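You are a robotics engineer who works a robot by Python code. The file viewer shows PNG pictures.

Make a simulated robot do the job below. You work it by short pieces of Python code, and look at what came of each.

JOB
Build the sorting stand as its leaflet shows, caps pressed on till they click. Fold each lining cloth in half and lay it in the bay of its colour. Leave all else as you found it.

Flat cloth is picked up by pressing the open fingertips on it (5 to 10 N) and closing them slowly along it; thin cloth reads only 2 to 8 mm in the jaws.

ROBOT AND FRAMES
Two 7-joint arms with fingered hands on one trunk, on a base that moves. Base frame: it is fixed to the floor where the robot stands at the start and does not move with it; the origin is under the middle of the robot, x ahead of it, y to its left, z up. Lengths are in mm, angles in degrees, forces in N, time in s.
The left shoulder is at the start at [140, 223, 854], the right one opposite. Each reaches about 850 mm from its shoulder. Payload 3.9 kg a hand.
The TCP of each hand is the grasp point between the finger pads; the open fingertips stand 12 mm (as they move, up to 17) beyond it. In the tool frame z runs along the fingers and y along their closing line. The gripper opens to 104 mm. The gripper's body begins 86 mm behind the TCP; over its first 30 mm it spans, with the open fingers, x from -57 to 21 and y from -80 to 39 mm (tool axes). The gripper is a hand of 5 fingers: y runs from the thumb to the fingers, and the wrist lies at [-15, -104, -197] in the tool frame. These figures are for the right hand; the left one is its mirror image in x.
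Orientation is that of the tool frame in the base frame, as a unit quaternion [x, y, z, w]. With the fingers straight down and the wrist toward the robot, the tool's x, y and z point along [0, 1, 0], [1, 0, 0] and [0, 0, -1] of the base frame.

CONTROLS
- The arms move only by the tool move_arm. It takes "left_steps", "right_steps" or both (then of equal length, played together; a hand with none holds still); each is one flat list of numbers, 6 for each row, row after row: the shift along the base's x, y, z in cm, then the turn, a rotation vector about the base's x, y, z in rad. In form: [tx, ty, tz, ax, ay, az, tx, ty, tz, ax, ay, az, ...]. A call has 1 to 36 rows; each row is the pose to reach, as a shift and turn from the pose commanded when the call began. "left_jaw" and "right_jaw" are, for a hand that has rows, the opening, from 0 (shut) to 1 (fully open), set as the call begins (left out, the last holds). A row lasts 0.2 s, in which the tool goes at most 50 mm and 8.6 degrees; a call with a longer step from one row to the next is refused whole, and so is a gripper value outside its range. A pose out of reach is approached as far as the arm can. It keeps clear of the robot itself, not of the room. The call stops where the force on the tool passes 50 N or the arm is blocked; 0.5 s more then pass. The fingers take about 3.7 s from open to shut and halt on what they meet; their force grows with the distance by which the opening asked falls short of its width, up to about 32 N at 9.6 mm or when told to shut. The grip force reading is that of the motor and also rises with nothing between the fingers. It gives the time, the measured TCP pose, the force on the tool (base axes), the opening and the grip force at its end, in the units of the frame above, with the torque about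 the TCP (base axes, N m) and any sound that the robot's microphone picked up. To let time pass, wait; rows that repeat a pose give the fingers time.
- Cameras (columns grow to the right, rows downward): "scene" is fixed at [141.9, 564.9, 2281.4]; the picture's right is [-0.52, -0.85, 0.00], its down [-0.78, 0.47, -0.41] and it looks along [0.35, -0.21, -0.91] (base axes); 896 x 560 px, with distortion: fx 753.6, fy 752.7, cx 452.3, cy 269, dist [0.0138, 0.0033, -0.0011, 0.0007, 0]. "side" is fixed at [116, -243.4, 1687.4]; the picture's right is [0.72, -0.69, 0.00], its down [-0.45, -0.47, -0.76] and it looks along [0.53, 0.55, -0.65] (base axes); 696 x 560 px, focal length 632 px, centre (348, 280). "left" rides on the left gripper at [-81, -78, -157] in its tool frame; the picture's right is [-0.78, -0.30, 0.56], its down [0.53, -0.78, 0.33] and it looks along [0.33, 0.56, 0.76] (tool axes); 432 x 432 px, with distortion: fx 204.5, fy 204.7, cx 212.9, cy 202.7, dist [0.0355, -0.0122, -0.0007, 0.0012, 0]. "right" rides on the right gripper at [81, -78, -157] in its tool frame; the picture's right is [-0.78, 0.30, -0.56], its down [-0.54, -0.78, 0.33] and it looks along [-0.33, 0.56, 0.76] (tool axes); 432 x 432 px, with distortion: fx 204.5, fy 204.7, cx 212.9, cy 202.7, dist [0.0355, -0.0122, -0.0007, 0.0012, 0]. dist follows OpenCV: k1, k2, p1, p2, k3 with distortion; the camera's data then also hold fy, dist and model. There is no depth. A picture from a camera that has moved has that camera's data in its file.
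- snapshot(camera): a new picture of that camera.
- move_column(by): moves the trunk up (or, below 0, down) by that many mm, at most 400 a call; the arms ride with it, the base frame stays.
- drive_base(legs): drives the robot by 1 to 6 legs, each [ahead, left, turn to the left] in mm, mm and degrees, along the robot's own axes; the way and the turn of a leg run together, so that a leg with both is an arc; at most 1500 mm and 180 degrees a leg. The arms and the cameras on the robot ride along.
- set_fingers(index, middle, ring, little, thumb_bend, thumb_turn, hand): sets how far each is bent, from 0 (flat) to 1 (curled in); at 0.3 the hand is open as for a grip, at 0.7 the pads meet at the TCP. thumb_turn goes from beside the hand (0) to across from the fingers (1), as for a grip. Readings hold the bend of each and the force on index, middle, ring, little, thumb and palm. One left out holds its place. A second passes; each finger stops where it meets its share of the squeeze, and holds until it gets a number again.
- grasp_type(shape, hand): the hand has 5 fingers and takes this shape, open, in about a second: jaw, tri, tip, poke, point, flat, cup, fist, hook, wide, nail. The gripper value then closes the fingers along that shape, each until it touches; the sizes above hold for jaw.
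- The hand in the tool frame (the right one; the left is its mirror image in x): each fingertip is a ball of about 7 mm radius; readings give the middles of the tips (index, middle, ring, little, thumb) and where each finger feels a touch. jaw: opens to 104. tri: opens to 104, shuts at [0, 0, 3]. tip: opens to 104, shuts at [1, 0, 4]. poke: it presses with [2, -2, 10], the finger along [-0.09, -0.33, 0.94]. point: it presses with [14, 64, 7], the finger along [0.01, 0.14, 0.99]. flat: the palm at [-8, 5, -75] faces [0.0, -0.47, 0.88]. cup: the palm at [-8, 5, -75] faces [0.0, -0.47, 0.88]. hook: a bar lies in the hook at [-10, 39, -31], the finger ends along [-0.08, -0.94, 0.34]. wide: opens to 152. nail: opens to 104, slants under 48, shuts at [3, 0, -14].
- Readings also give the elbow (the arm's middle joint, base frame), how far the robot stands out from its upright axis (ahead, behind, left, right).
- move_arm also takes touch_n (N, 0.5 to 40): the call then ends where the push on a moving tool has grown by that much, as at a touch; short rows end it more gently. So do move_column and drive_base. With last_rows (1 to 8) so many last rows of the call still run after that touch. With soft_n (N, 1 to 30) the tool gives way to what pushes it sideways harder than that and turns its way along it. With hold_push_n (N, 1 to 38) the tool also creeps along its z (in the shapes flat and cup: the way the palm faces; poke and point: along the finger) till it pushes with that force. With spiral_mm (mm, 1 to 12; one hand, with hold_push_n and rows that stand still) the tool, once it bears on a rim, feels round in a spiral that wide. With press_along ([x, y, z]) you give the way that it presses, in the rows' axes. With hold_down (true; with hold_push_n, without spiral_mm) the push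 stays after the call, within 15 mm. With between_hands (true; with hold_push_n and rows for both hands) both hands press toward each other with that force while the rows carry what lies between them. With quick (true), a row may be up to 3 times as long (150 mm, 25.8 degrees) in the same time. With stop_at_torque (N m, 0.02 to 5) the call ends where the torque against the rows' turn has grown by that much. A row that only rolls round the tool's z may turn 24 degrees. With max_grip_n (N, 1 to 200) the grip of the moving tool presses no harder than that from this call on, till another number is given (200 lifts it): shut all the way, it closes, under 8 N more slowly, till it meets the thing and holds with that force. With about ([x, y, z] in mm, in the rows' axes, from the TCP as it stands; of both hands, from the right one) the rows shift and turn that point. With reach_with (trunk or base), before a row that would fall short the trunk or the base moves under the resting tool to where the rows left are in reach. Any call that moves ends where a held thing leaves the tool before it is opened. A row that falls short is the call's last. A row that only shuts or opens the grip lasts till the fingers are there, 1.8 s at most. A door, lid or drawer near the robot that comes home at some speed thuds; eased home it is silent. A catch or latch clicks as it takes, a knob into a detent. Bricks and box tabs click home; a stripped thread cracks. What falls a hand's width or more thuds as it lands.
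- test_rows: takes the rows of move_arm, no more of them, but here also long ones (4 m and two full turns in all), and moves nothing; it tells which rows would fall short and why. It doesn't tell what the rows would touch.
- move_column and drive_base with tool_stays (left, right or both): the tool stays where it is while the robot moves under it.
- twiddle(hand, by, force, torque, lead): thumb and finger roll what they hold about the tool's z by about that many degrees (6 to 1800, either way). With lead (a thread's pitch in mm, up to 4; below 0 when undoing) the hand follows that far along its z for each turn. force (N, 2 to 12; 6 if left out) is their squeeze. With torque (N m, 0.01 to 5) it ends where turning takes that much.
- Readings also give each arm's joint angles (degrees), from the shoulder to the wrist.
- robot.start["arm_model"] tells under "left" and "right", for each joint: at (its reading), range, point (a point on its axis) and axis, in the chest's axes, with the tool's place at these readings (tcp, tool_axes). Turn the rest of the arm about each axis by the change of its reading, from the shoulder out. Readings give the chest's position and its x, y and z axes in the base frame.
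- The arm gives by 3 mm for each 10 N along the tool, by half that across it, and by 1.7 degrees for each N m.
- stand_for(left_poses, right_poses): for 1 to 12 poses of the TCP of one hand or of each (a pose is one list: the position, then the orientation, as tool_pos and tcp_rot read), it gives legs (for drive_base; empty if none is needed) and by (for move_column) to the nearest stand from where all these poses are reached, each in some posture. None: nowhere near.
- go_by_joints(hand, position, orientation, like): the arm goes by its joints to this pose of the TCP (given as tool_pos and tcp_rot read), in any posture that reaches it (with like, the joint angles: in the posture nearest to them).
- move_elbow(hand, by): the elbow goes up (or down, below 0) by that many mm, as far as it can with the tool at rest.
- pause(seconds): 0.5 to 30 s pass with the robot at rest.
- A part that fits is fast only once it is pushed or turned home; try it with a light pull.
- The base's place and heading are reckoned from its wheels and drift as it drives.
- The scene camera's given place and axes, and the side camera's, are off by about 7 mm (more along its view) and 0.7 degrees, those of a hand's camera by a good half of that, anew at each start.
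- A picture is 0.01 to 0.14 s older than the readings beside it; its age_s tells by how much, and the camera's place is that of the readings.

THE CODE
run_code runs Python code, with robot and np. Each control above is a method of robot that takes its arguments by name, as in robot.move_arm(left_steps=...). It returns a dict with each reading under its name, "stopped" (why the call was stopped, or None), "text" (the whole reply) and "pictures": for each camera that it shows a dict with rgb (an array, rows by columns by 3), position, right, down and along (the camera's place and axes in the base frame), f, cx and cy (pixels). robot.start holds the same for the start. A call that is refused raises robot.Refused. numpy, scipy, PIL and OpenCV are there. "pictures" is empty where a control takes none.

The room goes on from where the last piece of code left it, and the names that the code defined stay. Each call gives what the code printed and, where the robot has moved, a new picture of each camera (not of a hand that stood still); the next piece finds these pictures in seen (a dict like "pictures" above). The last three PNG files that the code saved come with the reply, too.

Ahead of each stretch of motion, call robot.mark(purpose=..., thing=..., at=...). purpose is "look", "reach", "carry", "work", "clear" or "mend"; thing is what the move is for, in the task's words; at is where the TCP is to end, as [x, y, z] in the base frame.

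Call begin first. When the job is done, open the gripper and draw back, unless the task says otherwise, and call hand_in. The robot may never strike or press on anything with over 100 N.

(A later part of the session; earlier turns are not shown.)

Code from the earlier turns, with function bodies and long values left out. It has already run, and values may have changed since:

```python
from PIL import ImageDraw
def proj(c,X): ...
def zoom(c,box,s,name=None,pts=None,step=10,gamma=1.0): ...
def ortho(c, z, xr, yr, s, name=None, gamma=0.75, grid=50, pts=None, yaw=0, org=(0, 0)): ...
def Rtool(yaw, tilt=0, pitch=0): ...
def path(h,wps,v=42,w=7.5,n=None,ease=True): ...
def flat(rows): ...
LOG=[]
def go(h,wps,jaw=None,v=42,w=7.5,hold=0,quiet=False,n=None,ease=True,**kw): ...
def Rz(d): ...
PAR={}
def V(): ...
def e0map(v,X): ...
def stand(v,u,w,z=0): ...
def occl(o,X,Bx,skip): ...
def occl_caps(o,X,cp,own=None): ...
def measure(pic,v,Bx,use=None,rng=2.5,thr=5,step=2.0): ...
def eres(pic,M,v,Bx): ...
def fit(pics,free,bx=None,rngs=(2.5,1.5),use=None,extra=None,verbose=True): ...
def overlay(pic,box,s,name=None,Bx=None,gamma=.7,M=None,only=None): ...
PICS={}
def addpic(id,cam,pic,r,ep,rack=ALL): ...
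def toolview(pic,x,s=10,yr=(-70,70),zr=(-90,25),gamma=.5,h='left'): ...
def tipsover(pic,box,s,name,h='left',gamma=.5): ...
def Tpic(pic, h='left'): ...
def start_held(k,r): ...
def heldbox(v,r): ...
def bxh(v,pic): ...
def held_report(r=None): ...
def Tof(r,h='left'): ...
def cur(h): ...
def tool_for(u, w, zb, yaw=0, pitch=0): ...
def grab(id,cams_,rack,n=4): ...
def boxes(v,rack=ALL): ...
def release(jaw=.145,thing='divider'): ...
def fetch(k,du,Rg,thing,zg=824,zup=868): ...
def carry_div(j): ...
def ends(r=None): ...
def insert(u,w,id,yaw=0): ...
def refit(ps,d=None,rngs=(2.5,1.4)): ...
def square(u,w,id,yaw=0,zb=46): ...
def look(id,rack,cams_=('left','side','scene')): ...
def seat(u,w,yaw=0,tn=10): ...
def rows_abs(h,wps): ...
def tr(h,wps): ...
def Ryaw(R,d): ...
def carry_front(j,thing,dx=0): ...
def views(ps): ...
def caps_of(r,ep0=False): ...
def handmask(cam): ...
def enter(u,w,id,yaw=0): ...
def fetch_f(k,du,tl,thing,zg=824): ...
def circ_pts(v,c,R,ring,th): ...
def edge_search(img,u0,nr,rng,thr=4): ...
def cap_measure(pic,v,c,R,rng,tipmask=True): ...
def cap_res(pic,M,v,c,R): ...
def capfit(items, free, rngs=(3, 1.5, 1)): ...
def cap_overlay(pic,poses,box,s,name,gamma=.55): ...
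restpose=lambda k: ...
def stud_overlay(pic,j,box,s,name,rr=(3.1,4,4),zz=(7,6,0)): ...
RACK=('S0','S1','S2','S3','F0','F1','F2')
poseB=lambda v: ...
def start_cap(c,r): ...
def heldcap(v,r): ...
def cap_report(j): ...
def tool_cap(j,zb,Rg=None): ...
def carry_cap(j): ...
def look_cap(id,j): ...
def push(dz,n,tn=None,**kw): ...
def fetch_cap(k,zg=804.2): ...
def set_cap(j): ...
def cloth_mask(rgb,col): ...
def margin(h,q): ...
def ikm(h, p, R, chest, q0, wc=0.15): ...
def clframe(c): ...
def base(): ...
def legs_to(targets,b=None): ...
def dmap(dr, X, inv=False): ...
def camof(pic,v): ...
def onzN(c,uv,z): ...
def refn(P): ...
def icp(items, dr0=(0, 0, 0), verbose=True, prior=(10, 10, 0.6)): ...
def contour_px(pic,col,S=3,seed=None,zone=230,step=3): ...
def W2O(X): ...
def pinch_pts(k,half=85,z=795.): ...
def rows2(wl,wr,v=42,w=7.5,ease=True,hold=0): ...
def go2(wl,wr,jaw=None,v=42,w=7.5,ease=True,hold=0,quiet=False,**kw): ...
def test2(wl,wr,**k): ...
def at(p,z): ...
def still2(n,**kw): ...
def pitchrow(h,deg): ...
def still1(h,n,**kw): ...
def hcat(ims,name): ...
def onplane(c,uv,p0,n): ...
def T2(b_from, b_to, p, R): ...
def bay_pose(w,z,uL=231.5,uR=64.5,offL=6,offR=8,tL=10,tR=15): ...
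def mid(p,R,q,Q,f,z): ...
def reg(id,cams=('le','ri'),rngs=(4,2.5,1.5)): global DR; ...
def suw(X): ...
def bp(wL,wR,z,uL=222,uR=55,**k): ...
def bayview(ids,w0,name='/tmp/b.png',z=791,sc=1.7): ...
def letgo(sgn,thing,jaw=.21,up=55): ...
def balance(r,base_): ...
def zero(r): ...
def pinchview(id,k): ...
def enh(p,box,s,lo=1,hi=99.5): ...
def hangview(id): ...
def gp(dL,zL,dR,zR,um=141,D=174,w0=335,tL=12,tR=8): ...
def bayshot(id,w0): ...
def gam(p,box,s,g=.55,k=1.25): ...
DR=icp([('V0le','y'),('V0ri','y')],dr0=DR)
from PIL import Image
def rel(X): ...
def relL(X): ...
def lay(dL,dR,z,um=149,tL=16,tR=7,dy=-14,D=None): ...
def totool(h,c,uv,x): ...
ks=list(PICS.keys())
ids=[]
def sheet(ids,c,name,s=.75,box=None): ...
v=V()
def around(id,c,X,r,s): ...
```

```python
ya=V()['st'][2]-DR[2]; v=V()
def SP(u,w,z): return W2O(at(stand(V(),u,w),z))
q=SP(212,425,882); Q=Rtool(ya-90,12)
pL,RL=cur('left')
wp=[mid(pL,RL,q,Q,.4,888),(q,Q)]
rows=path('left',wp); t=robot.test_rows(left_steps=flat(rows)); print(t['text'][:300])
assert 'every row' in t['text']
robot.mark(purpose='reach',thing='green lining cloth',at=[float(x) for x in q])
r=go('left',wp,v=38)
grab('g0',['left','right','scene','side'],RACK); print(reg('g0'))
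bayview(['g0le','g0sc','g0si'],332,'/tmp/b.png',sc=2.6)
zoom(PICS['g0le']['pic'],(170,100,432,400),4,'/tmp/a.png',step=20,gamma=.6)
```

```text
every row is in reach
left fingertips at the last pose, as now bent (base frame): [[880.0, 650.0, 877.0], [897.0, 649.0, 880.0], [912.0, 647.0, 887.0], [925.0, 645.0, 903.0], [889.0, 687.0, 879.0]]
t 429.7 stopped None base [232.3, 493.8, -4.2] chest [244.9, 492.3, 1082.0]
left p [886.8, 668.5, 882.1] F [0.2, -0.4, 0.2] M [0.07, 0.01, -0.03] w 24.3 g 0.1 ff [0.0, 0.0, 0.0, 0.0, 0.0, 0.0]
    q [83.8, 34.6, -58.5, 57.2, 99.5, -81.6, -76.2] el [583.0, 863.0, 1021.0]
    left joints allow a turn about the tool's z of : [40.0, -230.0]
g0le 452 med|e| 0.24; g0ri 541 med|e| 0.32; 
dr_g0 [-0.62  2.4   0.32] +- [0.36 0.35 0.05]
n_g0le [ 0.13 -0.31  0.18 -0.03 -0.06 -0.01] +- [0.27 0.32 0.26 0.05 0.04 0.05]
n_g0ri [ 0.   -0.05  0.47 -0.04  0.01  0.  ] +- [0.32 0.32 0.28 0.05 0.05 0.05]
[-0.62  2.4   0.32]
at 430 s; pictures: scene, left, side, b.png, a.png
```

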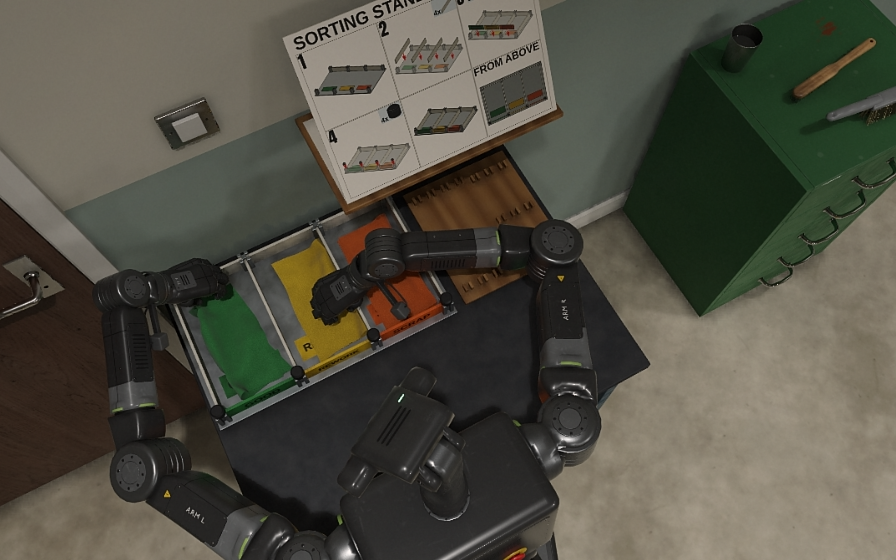

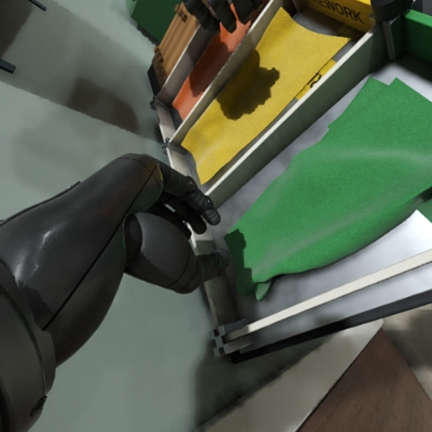

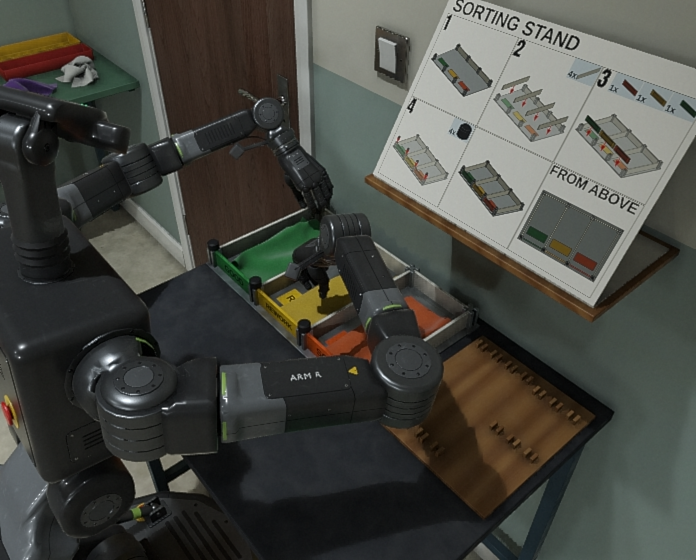

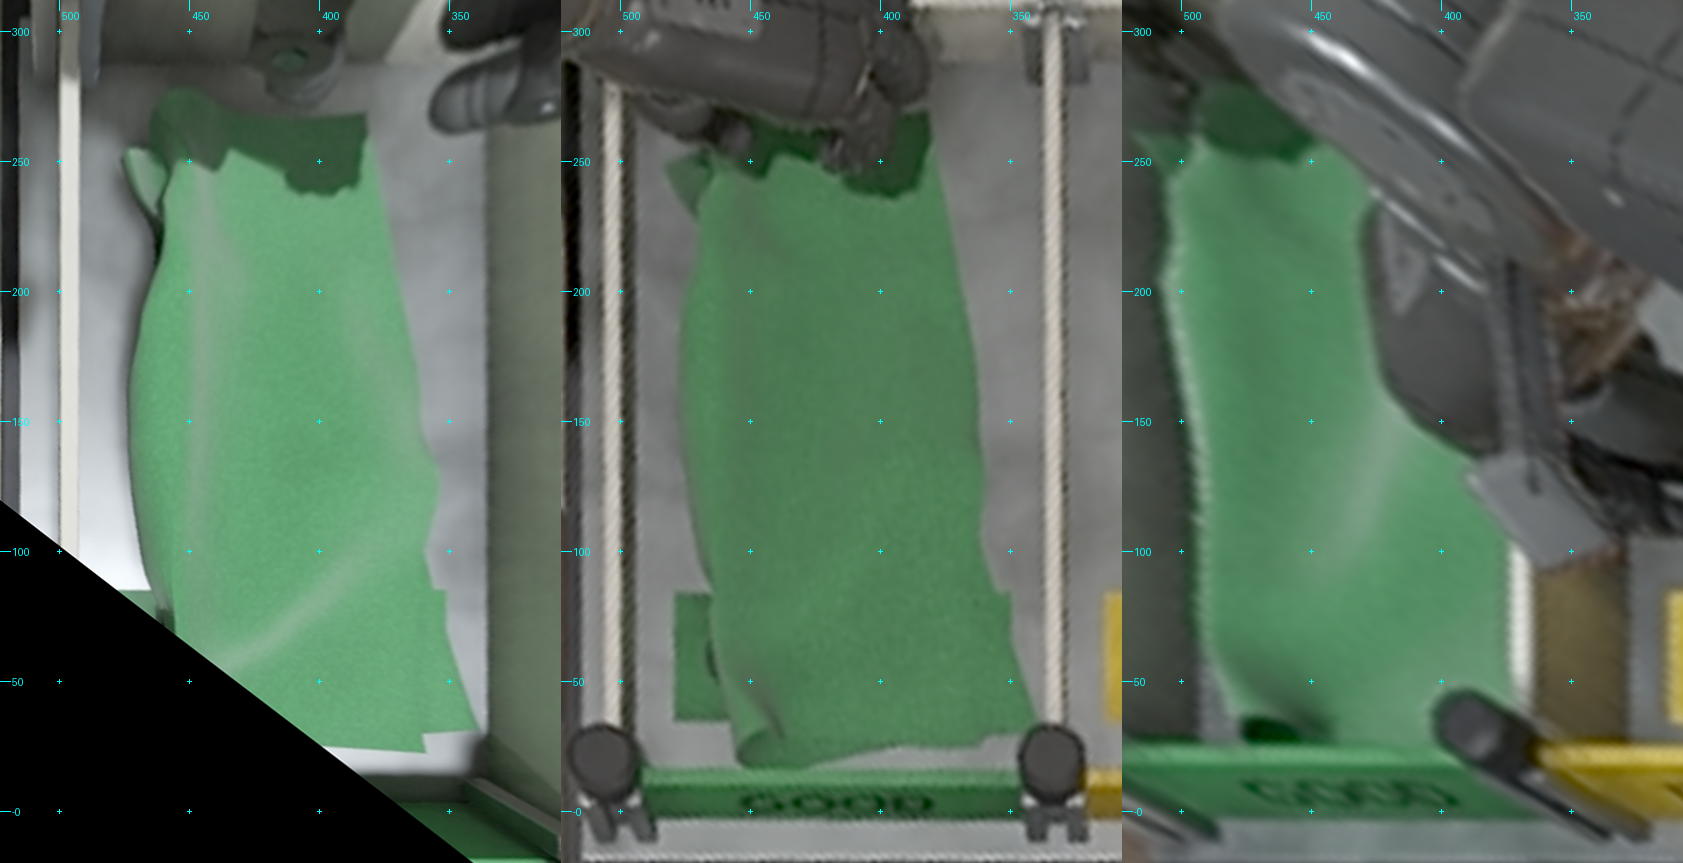

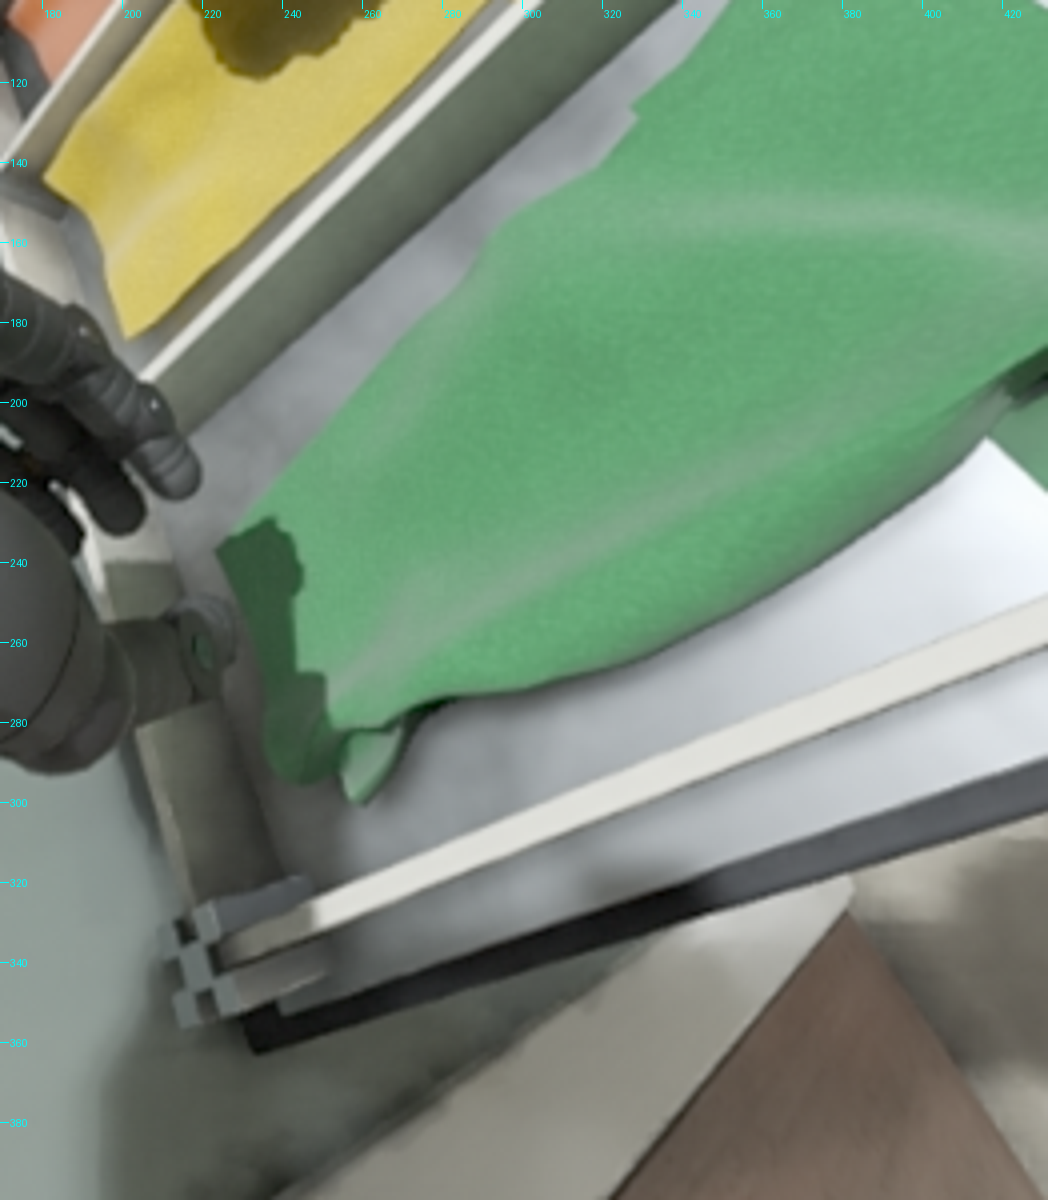

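```python
v=V()
for k in ks[-90:]+['g0le']:
    if k.endswith('le') and PICS[k]['r']['time']>372:
        c=camof(PICS[k],v); uv=proj(c,at(stand(v,268,381),791)).ravel()
        print(k,PICS[k]['r']['time'],suw(c['position']).round(0),uv.round(0),PICS[k].get('dr'))
print([ (i,round(PICS[i+'sc']['r']['time'])) for i in ids if i+'sc' in PICS][:60])
```

```text
W4le 372.6 [ 120.  523. 1002.] [220. 218.] dr_W4
W5le 377.0 [ 120.  523. 1002.] [220. 218.] dr_W5
W6le 378.4 [ 120.  524. 1002.] [220. 218.] dr_W6
V0le 384.1 [-154.  451. 1037.] [ 92. 353.] None
V1le 390.0 [-155.  454.  986.] [ 59. 358.] dr_V1
V2le 395.8 [-156.  454.  986.] [ 58. 358.] dr_V2
V3le 399.5 [-155.  454.  986.] [ 58. 358.] dr_V3
V4le 401.9 [-157.  447.  953.] [ 34. 355.] dr_V4
V5le 406.5 [-164.  444.  941.] [ 29. 345.] dr_V5
V6le 408.5 [-163.  448.  943.] [ 29. 340.] dr_V6
yhle 413.0 [-155.  447. 1117.] [130. 346.] dr_yh
yile 416.4 [  -7.  278. 1117.] [212. 452.] dr_yi
yjle 419.3 [ 146.  395. 1064.] [346. 328.] dr_yj
ykle 423.2 [138. 325. 936.] [376. 541.] dr_yk
ylle 424.3 [139. 314. 943.] [399. 562.] dr_yl
ymle 427.5 [138. 316. 997.] [413. 480.] dr_ym
g0le 429.7 [ 106.  504. 1014.] [223. 236.] dr_g0
[('s', 106), ('b', 24), ('c', 26), ('d', 27), ('e', 39), ('f', 42), ('g', 44), ('h', 45), ('i', 59), ('j', 60), ('k', 63), ('l', 64), ('m', 81), ('n', 82), ('o', 83), ('q', 103), ('r', 104), ('u', 124), ('v', 125), ('w', 127), ('y', 145), ('z', 146), ('A', 147), ('C', 158), ('F', 166), ('G', 168), ('H', 185), ('I', 205), ('J', 227), ('K', 233), ('Z0', 236), ('Z1', 238), ('Z3', 255), ('Z4', 257), ('Z6', 266), ('Z7', 269), ('Z8', 271), ('Z9', 275), ('Y0', 281), ('Y1', 286), ('Y2', 288), ('Y3', 290), ('Y4', 295), ('Y5', 302), ('Y6', 304), ('Y7', 312), ('Y8', 315), ('Y9', 319), ('X0', 324), ('X1', 328), ('X2', 330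), ('X3', 332), ('X4', 336), ('X5', 340), ('X6', 344), ('X7', 350), ('X8', 353), ('X9', 356), ('W0', 359), ('W1', 359)]
at 430 s; pictures: none, as the robot has not moved
```

```python
from scipy import ndimage as ndi
DRk=DR.copy(); DR=np.array(PAR['dr_yh'][0]).copy(); reg('yh',cams=('le',)); DR=DRk.copy()
v=V(); s=v['st']
def greenness(c,U,Wd,z):
    X=np.stack([U,Wd,np.full_like(U,z)],-1)@Rz(s[2]).T+[s[0],s[1],0]
    uv=proj(c,X); im=np.asarray(c['rgb']).astype(float); im=(im/255)**1.0
    ch=[ndi.map_coordinates(im[...,k],[uv[...,1],uv[...,0]],order=1) for k in range(3)]
    return ch[1]-(ch[0]+ch[2])/2
def cross(g,x):
    a,b=g[:len(g)//5].mean(),g[-len(g)//5:].mean(); h=(a+b)/2; i=np.where(np.diff(np.sign(g-h))!=0)[0]
    if len(i)==0: return np.nan
    i=i[np.argmin(abs(i-len(g)/2))]; return x[i]+(h-g[i])/(g[i+1]-g[i])*(x[i+1]-x[i])
views=['g0le','yjle','yhle','W6le','g0sc']
CC={k:camof(PICS[k],v) for k in views}; CP={k:suw(CC[k]['position']) for k in views}
us=np.array([35,45,55,95,110,125,140,155,170,185,200,215,230,245,255,262]); w0s=np.interp(us,[32,70,100,130,200,268],[338,351,358,357,369,381])
for u,w0 in zip(us,w0s):
    ws=np.arange(w0-9,w0+9,.2); o=[]
    for k in views:
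        U,Wd=np.meshgrid(u+np.arange(-2,2.1,1),ws,indexing='ij'); g=greenness(CC[k],U,Wd+ (U-u)*.15,789.).mean(0); o.append(cross(g,ws))
    o=np.array(o); sl=.15
    par=np.array([((w0-CP[k][1])-sl*(u-CP[k][0]))/(CP[k][2]-789) for k in views])
    print(u,o.round(1),par.round(2),'h(g0-yj)=%.1f'%((o[0]-o[1])/(par[0]-par[1])),'h(W6-yj)=%.1f'%((o[3]-o[1])/(par[3]-par[1])))
hcat([ortho(CC[k],791,(90,290),(335,500),2.9,None,yaw=np.radians(s[2]),org=s[:2],gamma=.7) for k in ['g0le','yjle','yhle']],'/tmp/a.png')
ortho(camof(PICS['Ksc'],v),787,(340,700),(-250,800),1.5,'/tmp/b.png',gamma=.6)
```

```text
yhle 382 med|e| 0.23; 
dr_yh [-2.55  2.98  0.16] +- [0.64 0.58 0.08]
n_yhle [ 0.01  0.    0.01  0.02 -0.01 -0.01] +- [0.38 0.39 0.36 0.06 0.05 0.06]
35 [339.4   nan 340.6 336.5 340.7] [-0.68 -0.14 -0.42 -0.81 -0.01] h(g0-yj)=nan h(W6-yj)=nan
45 [342.5   nan 343.1 341.6 343. ] [-0.68 -0.13 -0.41 -0.8  -0.01] h(g0-yj)=nan h(W6-yj)=nan
55 [345.7   nan 346.3 346.  346.3] [-0.67 -0.13 -0.41 -0.79 -0.01] h(g0-yj)=nan h(W6-yj)=nan
95 [357.4   nan 357.5 358.  359. ] [-0.65 -0.11 -0.39 -0.77 -0.  ] h(g0-yj)=nan h(W6-yj)=nan
110 [355.8   nan 359.5 354.8 361.4] [-0.65 -0.11 -0.39 -0.77 -0.  ] h(g0-yj)=nan h(W6-yj)=nan
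125 [353.  356.  357.3 352.4 360.1] [-0.66 -0.12 -0.4  -0.79 -0.  ] h(g0-yj)=5.5 h(W6-yj)=5.3
140 [357.3 361.  357.4 356.5 361.4] [-0.67 -0.13 -0.4  -0.79 -0.01] h(g0-yj)=6.9 h(W6-yj)=6.8
155 [360.2 362.2 361.2 360.6 362.5] [-0.67 -0.13 -0.4  -0.79 -0.  ] h(g0-yj)=3.7 h(W6-yj)=2.4
170 [361.2 363.  361.6 361.1 363.1] [-0.66 -0.13 -0.4  -0.79 -0.  ] h(g0-yj)=3.2 h(W6-yj)=2.8
185 [364.3 365.6 364.3 364.4 365.5] [-0.66 -0.12 -0.4  -0.78 -0.  ] h(g0-yj)=2.4 h(W6-yj)=1.9
200 [367.6 368.6 367.9 367.7 368.5] [-0.66 -0.12 -0.4  -0.78 -0.  ] h(g0-yj)=1.8 h(W6-yj)=1.3
215 [370.6 371.5 370.6 370.6 371.3] [-0.66 -0.12 -0.4  -0.78 -0.  ] h(g0-yj)=1.7 h(W6-yj)=1.4
230 [373.4 374.3 373.4 373.4 374.1] [-0.66 -0.12 -0.4  -0.78 -0.  ] h(g0-yj)=1.7 h(W6-yj)=1.3
245 [375.3 377.5 376.6 376.6 376.4] [-0.66 -0.12 -0.4  -0.78 -0.  ] h(g0-yj)=4.0 h(W6-yj)=1.4
255 [376.7 379.4 378.7 378.7 377.6] [-0.65 -0.12 -0.4  -0.78 -0.  ] h(g0-yj)=5.0 h(W6-yj)=1.1
262 [378.8 380.3 379.8 379.8 379.7] [-0.65 -0.12 -0.4  -0.78 -0.  ] h(g0-yj)=2.9 h(W6-yj)=0.8
at 430 s; pictures: a.png, b.png
```

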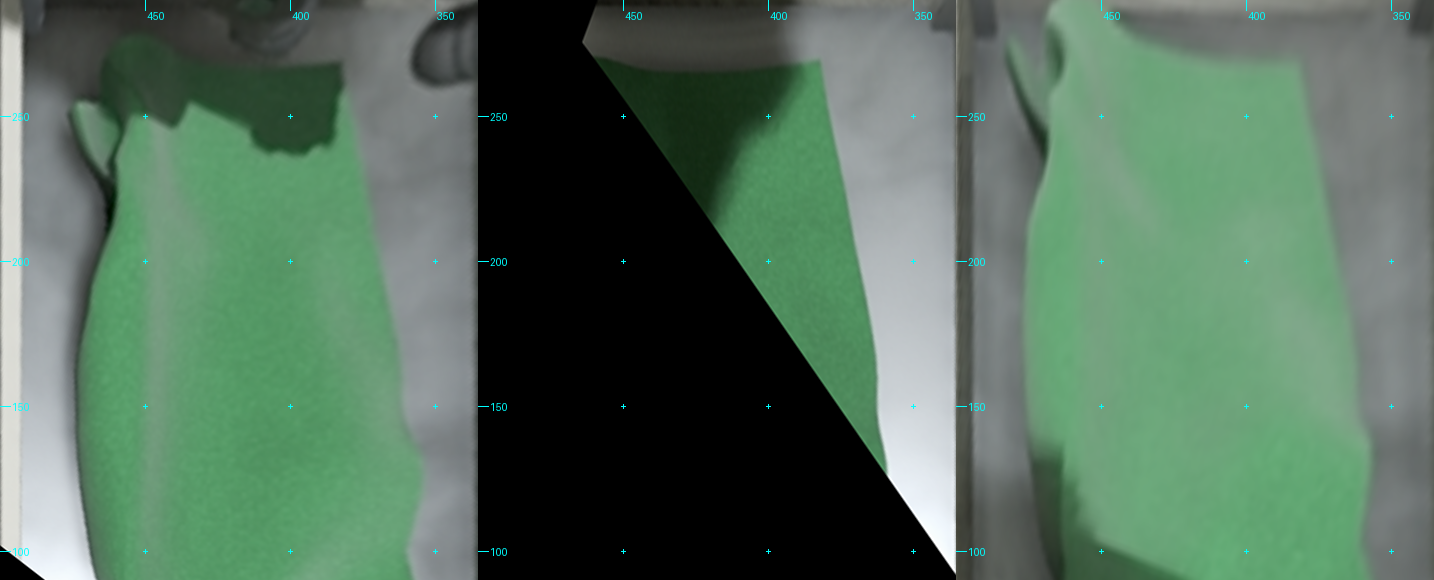

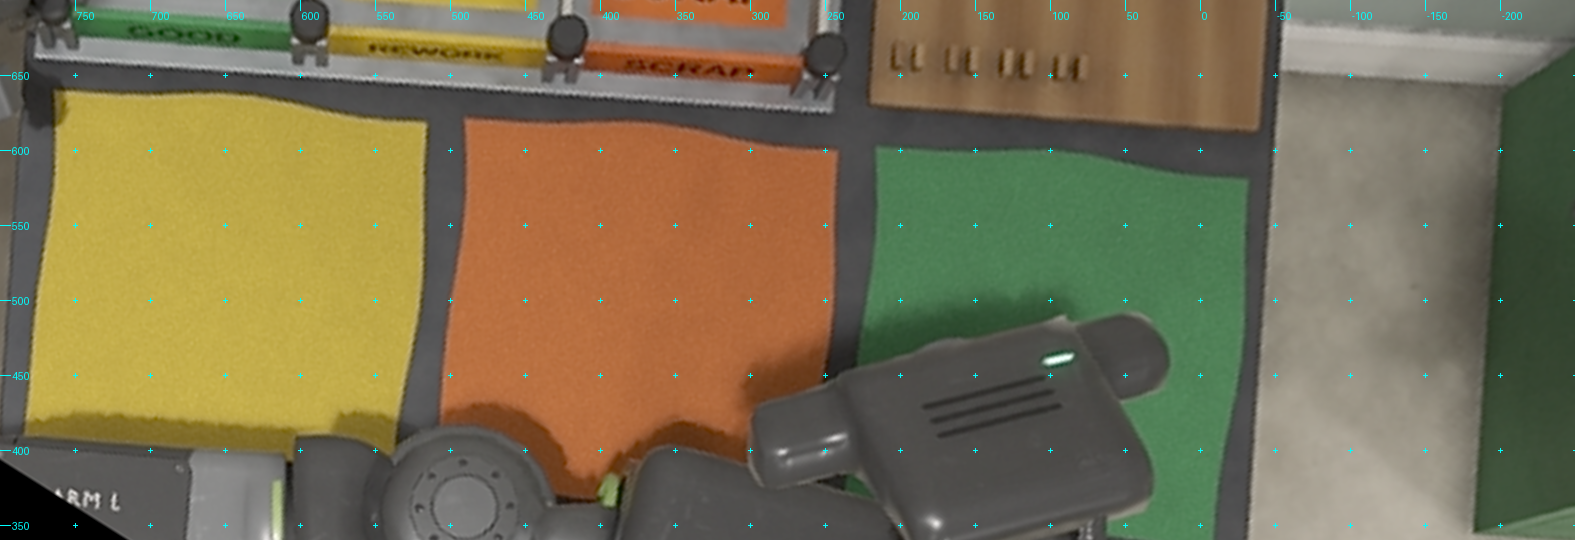

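```python
v=V()
for id in ['X7','X8','X9']:
    r=PICS[id+'le']['r']; print(id,r['left_tool_pos'],r['right_tool_pos'],r['robot x, y, heading'],PICS[id+'le'].get('dr'))
r=PICS['X7le']['r']; p=np.array(r['left_tool_pos'])
hcat([ortho(camof(PICS['X7'+c],v),787,(p[0]-230,p[0]+70),(p[1]-140,p[1]+140),2,None,gamma=.6,pts=[p]) for c in ('le','sc','si')],'/tmp/a.png')
hcat([zoom(PICS[i+'le']['pic'],(180,170,340,330),3.6,None,step=20,gamma=.7) for i in ('X8','X9','W3')],'/tmp/b.png')
hcat([zoom(PICS['W4le']['pic'],(205,225,305,315),6,None,step=10,gamma=.7),zoom(PICS['g0le']['pic'],(205,225,305,315),6,None,step=10,gamma=.7),zoom(PICS['yhle']['pic'],(110,360,180,425),8,None,step=10,gamma=.7)],'/tmp/c.png')
```

```text
X7 [533.4, 122.7, 791.8] [379.6, 117.0, 857.6] [63.2, 133.4, -5.3] dr_X7
X8 [548.5, 118.3, 939.1] [380.1, 117.1, 950.1] [63.2, 133.4, -5.3] dr_X8
X9 [576.5, 108.9, 957.6] [401.0, 125.1, 972.6] [63.2, 133.4, -5.3] dr_X9
at 430 s; pictures: a.png, b.png, c.png
```

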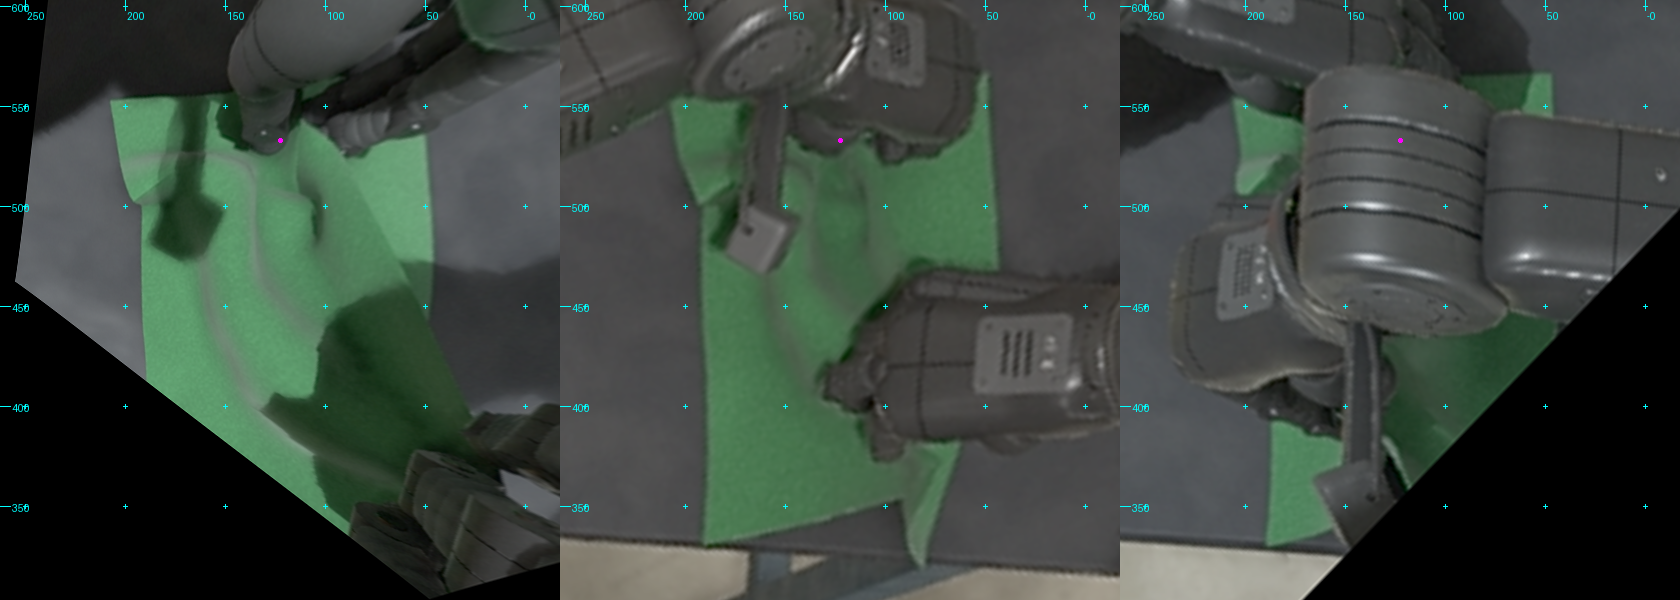

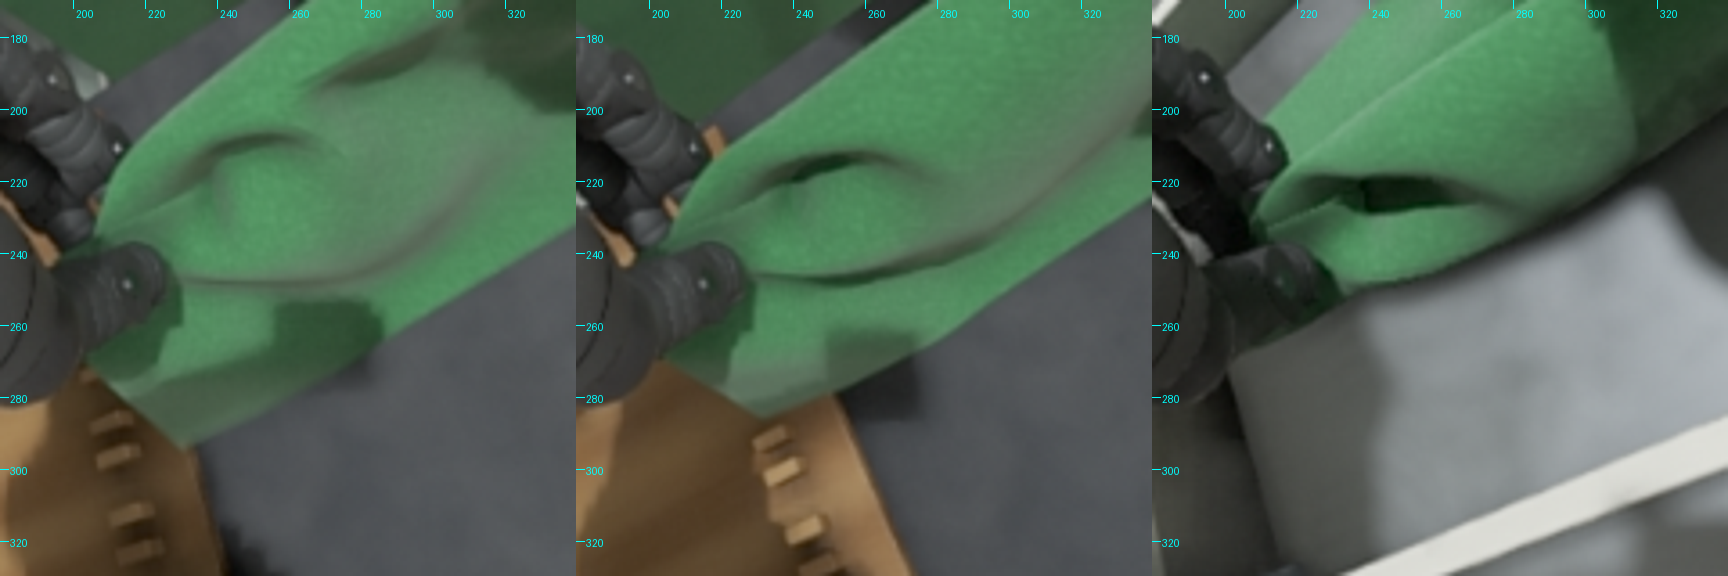

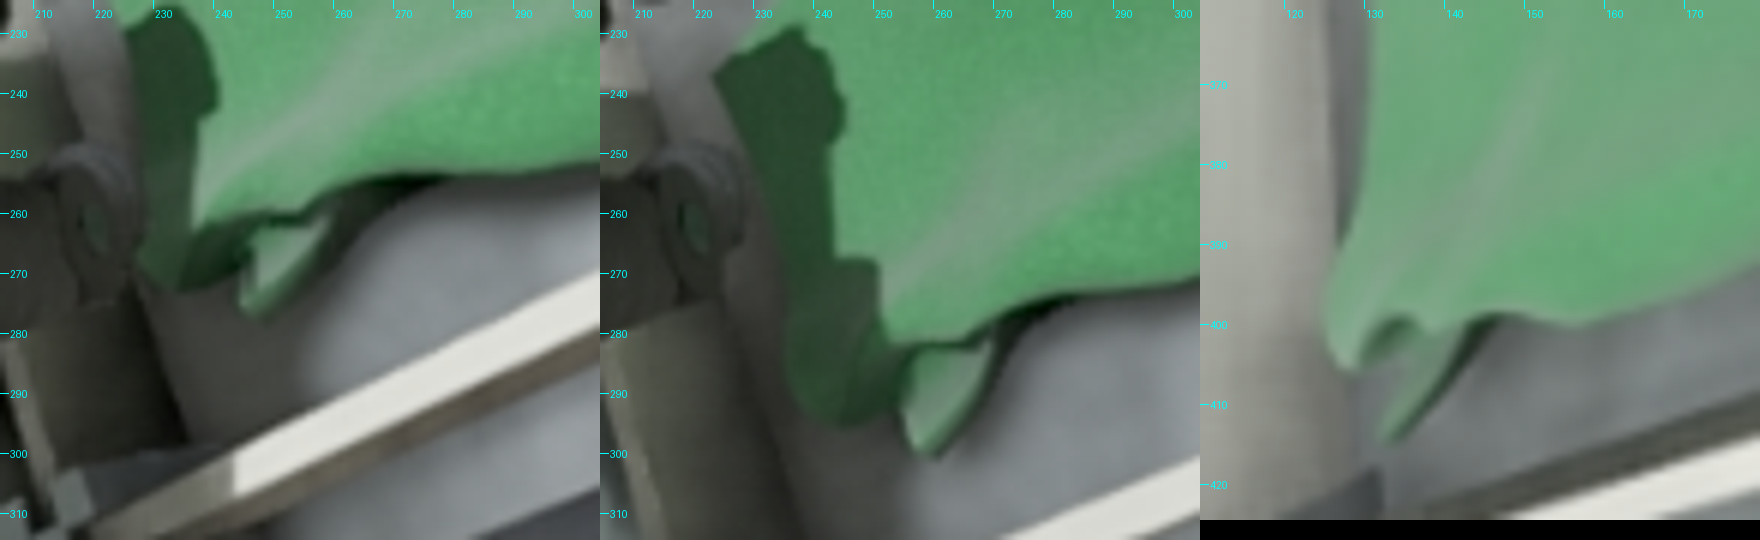

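```python
import linecache
cs=[k for k in linecache.cache if k.startswith('code')]; print(len(cs),cs[-5:])
n=0
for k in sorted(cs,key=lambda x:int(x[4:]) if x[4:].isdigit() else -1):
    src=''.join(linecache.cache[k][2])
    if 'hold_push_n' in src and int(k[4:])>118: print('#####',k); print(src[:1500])
for r in LOG[-32:-8]:
    print(r['time'],r['stopped'] and r['stopped'][:50],'L',r['left_tool_pos'],r['left_width'],r['left_contact_force'],'R',r['right_tool_pos'],r['right_width'],r['right_contact_force'])
```

```text
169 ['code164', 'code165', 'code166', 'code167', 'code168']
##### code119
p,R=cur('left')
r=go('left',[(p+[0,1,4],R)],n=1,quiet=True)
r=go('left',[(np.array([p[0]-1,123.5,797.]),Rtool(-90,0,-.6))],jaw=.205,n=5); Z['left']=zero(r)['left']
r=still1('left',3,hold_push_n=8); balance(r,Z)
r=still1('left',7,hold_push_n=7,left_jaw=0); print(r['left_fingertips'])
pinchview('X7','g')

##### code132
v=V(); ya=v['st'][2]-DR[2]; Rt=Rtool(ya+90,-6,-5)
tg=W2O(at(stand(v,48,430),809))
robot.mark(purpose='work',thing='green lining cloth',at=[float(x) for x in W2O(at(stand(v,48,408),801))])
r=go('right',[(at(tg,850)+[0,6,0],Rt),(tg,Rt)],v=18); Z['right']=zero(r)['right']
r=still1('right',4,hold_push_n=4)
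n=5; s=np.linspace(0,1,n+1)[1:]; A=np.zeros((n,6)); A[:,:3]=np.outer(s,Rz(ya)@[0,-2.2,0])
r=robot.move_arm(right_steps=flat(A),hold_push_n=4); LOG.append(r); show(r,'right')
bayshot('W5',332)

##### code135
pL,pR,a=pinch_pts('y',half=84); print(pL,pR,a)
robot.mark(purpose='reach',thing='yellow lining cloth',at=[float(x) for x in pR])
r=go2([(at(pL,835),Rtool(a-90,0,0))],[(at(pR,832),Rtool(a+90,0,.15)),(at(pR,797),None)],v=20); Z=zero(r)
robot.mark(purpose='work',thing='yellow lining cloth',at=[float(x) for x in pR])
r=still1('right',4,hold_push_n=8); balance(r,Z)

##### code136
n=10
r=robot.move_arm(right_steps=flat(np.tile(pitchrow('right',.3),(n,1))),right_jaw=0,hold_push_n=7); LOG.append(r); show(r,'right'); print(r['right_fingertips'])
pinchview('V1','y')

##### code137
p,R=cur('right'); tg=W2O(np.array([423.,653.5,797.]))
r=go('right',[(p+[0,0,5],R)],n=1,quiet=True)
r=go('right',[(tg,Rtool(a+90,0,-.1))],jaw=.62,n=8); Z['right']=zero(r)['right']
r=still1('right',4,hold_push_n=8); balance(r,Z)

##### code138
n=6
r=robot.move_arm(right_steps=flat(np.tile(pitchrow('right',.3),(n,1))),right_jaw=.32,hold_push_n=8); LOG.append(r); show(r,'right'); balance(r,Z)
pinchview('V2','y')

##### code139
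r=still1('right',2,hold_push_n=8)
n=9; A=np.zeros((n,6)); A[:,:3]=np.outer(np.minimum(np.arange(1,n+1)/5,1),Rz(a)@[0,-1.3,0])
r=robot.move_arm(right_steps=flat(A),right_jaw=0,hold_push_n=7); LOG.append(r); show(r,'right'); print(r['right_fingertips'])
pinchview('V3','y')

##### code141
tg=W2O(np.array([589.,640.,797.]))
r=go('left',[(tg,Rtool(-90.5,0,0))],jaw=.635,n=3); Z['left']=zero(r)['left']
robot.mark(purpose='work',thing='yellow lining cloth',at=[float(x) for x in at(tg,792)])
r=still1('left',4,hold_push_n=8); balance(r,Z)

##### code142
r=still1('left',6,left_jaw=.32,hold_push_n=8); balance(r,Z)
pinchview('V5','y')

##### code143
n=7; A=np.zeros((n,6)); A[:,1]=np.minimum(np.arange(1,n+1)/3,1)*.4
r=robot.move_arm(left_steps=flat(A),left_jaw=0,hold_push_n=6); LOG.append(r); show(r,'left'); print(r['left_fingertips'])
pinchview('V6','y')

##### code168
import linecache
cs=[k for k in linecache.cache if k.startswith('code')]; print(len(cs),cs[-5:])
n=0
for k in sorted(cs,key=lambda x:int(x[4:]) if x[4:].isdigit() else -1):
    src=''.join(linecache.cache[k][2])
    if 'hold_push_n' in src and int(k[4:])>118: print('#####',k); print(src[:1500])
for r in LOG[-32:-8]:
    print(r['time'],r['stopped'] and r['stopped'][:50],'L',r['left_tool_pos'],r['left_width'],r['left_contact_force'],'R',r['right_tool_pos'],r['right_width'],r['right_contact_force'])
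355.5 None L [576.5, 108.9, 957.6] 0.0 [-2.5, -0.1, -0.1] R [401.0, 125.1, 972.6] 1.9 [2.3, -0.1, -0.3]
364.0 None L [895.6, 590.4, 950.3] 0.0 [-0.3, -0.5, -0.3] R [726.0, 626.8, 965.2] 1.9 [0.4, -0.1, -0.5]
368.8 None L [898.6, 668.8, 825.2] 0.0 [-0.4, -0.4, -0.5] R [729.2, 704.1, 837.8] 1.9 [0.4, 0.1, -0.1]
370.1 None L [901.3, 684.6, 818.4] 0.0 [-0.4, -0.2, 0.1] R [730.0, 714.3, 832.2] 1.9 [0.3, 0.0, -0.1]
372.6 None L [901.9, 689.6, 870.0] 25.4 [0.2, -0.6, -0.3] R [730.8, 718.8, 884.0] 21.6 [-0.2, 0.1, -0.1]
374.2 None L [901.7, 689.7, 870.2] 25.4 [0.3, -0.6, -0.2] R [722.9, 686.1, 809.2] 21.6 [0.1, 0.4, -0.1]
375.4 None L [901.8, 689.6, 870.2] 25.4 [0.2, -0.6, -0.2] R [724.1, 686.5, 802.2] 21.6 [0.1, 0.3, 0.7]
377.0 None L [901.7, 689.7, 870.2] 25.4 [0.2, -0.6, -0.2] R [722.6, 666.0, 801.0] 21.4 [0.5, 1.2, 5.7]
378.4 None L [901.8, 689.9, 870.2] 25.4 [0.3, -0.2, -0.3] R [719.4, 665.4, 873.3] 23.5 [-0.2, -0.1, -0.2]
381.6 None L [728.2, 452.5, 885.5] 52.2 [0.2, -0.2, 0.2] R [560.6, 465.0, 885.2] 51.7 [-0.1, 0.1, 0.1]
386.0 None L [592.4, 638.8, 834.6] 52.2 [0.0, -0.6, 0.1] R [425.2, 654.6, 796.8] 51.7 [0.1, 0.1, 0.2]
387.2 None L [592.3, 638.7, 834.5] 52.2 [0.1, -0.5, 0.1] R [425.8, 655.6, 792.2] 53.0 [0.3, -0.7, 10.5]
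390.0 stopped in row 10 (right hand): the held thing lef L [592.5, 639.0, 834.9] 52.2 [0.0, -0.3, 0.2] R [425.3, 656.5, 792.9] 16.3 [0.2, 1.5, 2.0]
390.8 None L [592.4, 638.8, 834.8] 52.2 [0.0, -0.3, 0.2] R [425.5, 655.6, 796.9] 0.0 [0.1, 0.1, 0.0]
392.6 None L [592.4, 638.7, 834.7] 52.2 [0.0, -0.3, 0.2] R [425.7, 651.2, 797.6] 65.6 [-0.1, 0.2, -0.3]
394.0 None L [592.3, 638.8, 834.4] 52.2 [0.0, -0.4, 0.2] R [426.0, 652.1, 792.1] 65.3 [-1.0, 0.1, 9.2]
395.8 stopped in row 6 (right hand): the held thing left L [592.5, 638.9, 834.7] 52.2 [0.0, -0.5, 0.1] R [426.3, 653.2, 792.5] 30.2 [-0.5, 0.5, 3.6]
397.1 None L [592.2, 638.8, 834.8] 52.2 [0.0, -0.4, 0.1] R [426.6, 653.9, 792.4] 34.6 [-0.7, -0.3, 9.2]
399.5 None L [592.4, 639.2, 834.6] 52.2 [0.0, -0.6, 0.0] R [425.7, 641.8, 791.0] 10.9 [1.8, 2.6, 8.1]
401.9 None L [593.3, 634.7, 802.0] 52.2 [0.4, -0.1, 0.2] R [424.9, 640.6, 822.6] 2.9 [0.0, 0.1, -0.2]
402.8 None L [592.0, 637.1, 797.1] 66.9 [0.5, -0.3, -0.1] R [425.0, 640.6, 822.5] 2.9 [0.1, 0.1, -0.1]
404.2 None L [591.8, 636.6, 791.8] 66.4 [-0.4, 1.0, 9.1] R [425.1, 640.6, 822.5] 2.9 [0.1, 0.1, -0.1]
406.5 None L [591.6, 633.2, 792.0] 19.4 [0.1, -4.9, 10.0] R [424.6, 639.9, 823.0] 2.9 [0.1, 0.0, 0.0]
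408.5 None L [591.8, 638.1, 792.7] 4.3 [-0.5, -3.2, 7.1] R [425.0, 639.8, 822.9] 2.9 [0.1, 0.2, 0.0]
at 430 s; pictures: none, as the robot has not moved
```

```python
for r in LOG[-75:-32]:
    print(r['time'],(r['stopped'] or '')[:40],'L',r['left_tool_pos'],r['left_width'],r['left_contact_force'][2],'R',r['right_tool_pos'],r['right_width'],r['right_contact_force'][2])
for r in LOG[-24:-8]:
    print(r['time'],r['left_width'],r['left_fingertips'],r['left_finger forces'])
sheet(['V0','V1','V2','V3','V4'],'ri','/tmp/a.png',s=1.7,box=(120,160,320,380))
sheet(['V4','V5','V6','Z3','Z4','Z6','Z7','Z8','Z9','Y0'],'le','/tmp/b.png',s=1.7,box=(140,140,340,360))
```

```text
254.8  L [572.2, 365.5, 792.8] 6.7 9.2 R [404.3, 381.9, 791.1] 6.6 5.2
256.9 stopped in row 5 (left hand): the held t L [572.2, 366.8, 830.1] 0.0 -0.4 R [403.6, 382.3, 831.7] 0.0 -0.2
260.2  L [570.0, 364.2, 798.8] 47.0 -0.4 R [403.7, 382.2, 831.4] 0.0 -0.4
261.3  L [569.8, 364.0, 792.5] 47.7 7.0 R [403.2, 382.2, 831.5] 0.0 -0.4
265.7  L [569.7, 363.4, 793.3] 0.0 6.1 R [403.8, 382.2, 831.3] 0.0 -0.7
266.4  L [569.6, 364.2, 794.7] 0.0 1.1 R [403.9, 382.2, 831.4] 0.0 -0.5
268.0  L [569.8, 356.0, 797.7] 28.5 -0.1 R [403.7, 382.1, 831.4] 0.0 -0.3
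269.4  L [569.5, 355.2, 792.1] 28.6 8.6 R [403.5, 382.2, 831.2] 0.0 -0.3
271.4  L [569.8, 359.8, 792.7] 1.8 6.4 R [403.6, 382.0, 831.4] 0.0 -0.2
274.8  L [569.8, 362.4, 942.5] 1.3 -0.5 R [403.6, 381.8, 944.5] 0.0 -0.2
278.7  L [729.5, 421.1, 967.9] 1.3 -0.2 R [563.8, 439.6, 967.4] 0.0 -0.5
286.1  L [869.4, 296.2, 812.6] 1.3 -0.3 R [702.9, 309.2, 812.5] 0.0 -0.1
288.2  L [869.0, 291.7, 867.7] 22.9 -0.4 R [702.4, 305.2, 867.3] 21.4 -0.5
292.2  L [726.2, 342.1, 880.2] 60.6 -0.3 R [558.2, 355.1, 885.3] 62.6 0.2
296.4  L [553.6, 93.6, 797.0] 60.6 -0.1 R [388.3, 109.3, 797.7] 62.6 0.1
298.0  L [553.8, 93.6, 791.9] 61.6 9.6 R [388.5, 110.2, 792.1] 61.8 9.5
302.5  L [554.4, 92.7, 791.6] 0.0 7.7 R [389.0, 111.3, 792.8] 3.5 9.2
304.4 stopped in row 6 (right hand): the held  L [553.6, 94.4, 821.4] 0.0 -0.2 R [388.4, 109.4, 822.9] 1.3 0.0
307.4  L [553.7, 94.6, 821.3] 0.0 -0.1 R [389.5, 117.3, 798.2] 55.7 0.2
308.8  L [553.5, 94.6, 821.0] 0.0 -0.2 R [390.3, 118.0, 791.9] 55.8 9.6
312.5  L [553.7, 94.7, 821.3] 0.0 -0.5 R [390.8, 118.3, 792.8] 2.9 9.3
314.6  L [553.9, 93.7, 859.0] 0.0 -0.3 R [389.8, 117.8, 857.7] 1.8 -0.3
315.6  L [553.2, 88.5, 838.7] 0.0 -0.2 R [389.9, 117.7, 857.3] 1.8 -0.2
318.6  L [554.0, 84.3, 842.0] 60.6 -0.2 R [389.9, 117.7, 857.3] 1.8 -0.2
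320.5  L [555.6, 99.1, 798.8] 27.5 0.0 R [389.9, 117.8, 857.3] 1.8 -0.3
321.6  L [555.7, 98.3, 792.9] 27.8 5.9 R [389.6, 117.9, 857.4] 1.8 -0.3
324.4  L [537.8, 184.5, 792.0] 26.7 1.4 R [389.6, 117.9, 857.0] 1.8 -0.3
325.6 stopped in row 2 (left hand): the held t L [537.3, 183.6, 803.7] 24.2 -0.2 R [389.6, 117.5, 857.1] 1.8 -0.1
327.7  L [526.5, 110.9, 842.1] 81.9 0.3 R [389.6, 117.0, 857.1] 1.8 -0.1
329.0  L [536.3, 112.5, 797.9] 81.9 -0.1 R [380.1, 117.0, 857.5] 1.8 -0.2
330.4  L [536.1, 112.7, 791.7] 81.8 7.9 R [379.6, 117.3, 857.5] 1.8 -0.2
332.5 stopped in row 8 (left hand): the held t L [536.4, 109.9, 792.8] 35.8 3.7 R [379.5, 116.5, 857.4] 1.8 0.1
333.4  L [536.5, 109.6, 792.3] 37.6 7.5 R [379.4, 116.7, 857.4] 1.8 0.1
336.3  L [537.1, 107.1, 790.7] 102.7 9.7 R [379.5, 117.3, 857.7] 1.8 0.2
337.2  L [535.2, 109.3, 802.9] 98.2 -0.3 R [379.6, 117.2, 857.9] 1.8 0.0
339.2  L [534.0, 116.4, 796.2] 57.6 0.2 R [379.8, 117.3, 857.6] 1.8 -0.1
340.0  L [534.0, 115.2, 792.1] 57.6 9.0 R [379.1, 117.3, 857.9] 1.8 0.1
344.4  L [534.1, 113.5, 793.1] 4.0 7.6 R [379.7, 116.8, 857.6] 1.8 0.0
345.2  L [534.2, 115.4, 793.5] 3.7 2.0 R [379.9, 117.1, 857.6] 1.8 0.0
346.6  L [533.1, 124.5, 795.6] 22.6 -0.1 R [379.8, 117.3, 857.7] 1.8 0.1
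347.4  L [532.8, 124.8, 792.2] 23.0 9.6 R [379.2, 117.4, 857.8] 1.8 0.0
350.0  L [533.4, 122.7, 791.8] 7.2 7.1 R [379.6, 117.0, 857.6] 1.8 0.0
353.2  L [548.5, 118.3, 939.1] 0.0 -0.3 R [380.1, 117.1, 950.1] 1.9 -0.2
378.4 25.4 [[-6.7, 19.2, 3.8], [10.3, 19.7, 4.1], [27.7, 18.8, 0.1], [44.2, 20.5, -12.6], [0.0, -18.7, 2.2]] [0.1, 0.0, 0.0, 0.0, 0.0, 0.1]
381.6 52.2 [[-5.9, 34.1, 4.4], [10.9, 34.3, 3.9], [28.4, 34.6, -0.1], [43.7, 36.9, -11.8], [0.3, -34.6, 3.0]] [0.0, 0.0, 0.1, 0.0, 0.1, 0.0]
386.0 52.2 [[-5.9, 34.1, 4.4], [10.9, 34.3, 3.9], [28.4, 34.6, -0.1], [43.7, 36.9, -11.8], [0.3, -34.6, 3.0]] [0.0, 0.0, 0.0, 0.0, 0.0, 0.1]
387.2 52.2 [[-5.9, 34.1, 4.4], [10.9, 34.3, 3.9], [28.4, 34.6, -0.1], [43.7, 36.9, -11.8], [0.3, -34.6, 3.0]] [0.0, 0.0, 0.1, 0.0, 0.0, 0.0]
390.0 52.2 [[-5.9, 34.1, 4.4], [10.9, 34.3, 3.9], [28.4, 34.6, -0.1], [43.7, 36.9, -11.8], [0.3, -34.6, 3.0]] [0.0, 0.0, 0.0, 0.0, 0.1, 0.1]
390.8 52.2 [[-5.9, 34.1, 4.4], [10.9, 34.3, 3.9], [28.4, 34.6, -0.1], [43.7, 36.9, -11.8], [0.3, -34.6, 3.0]] [0.0, 0.0, 0.0, 0.0, 0.0, 0.1]
392.6 52.2 [[-5.9, 34.1, 4.4], [10.9, 34.3, 3.9], [28.4, 34.6, -0.1], [43.7, 36.9, -11.8], [0.3, -34.6, 3.0]] [0.0, 0.1, 0.0, 0.1, 0.0, 0.1]
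394.0 52.2 [[-5.9, 34.1, 4.4], [10.9, 34.3, 3.9], [28.4, 34.6, -0.1], [43.7, 36.9, -11.8], [0.3, -34.6, 3.0]] [0.0, 0.1, 0.0, 0.0, 0.1, 0.0]
395.8 52.2 [[-5.9, 34.1, 4.4], [10.9, 34.3, 3.9], [28.4, 34.6, -0.1], [43.7, 36.9, -11.8], [0.3, -34.6, 3.0]] [0.1, 0.0, 0.0, 0.1, 0.0, 0.0]
397.1 52.2 [[-5.9, 34.1, 4.4], [10.9, 34.3, 3.9], [28.4, 34.6, -0.1], [43.7, 36.9, -11.8], [0.3, -34.6, 3.0]] [0.0, 0.1, 0.1, 0.0, 0.0, 0.1]
399.5 52.2 [[-5.9, 34.1, 4.4], [10.9, 34.3, 3.9], [28.4, 34.6, -0.1], [43.7, 36.9, -11.8], [0.3, -34.6, 3.0]] [0.0, 0.0, 0.1, 0.0, 0.0, 0.1]
401.9 52.2 [[-5.9, 34.1, 4.4], [10.9, 34.3, 3.9], [28.4, 34.6, -0.1], [43.7, 36.9, -11.8], [0.3, -34.6, 3.0]] [0.0, 0.1, 0.0, 0.0, 0.0, 0.0]
402.8 66.9 [[-5.4, 39.9, 4.3], [11.5, 39.9, 4.2], [27.4, 40.2, -0.2], [42.0, 41.1, -12.3], [0.5, -41.5, 2.9]] [0.0, 0.0, 0.0, 0.0, 0.1, 0.0]
404.2 66.4 [[-5.4, 39.9, 4.3], [11.5, 39.2, 3.5], [27.4, 40.2, -0.2], [42.0, 41.1, -12.3], [0.7, -42.0, 3.2]] [0.0, 0.1, 0.0, 0.0, 0.0, 0.0]
406.5 19.4 [[-6.4, 9.7, 3.2], [11.1, 20.2, 4.2], [27.5, 10.1, -0.3], [42.9, 11.7, -12.3], [0.2, -17.4, 2.4]] [0.1, 0.0, 0.1, 0.0, 0.1, 0.0]
408.5 4.3 [[-6.0, 5.7, 4.7], [11.4, 10.5, 2.9], [28.2, 1.6, -0.1], [42.7, 3.9, -12.6], [-2.7, -6.9, 1.2]] [0.0, 0.0, 0.0, 0.0, 0.0, 0.0]
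at 430 s; pictures: a.png, b.png
```

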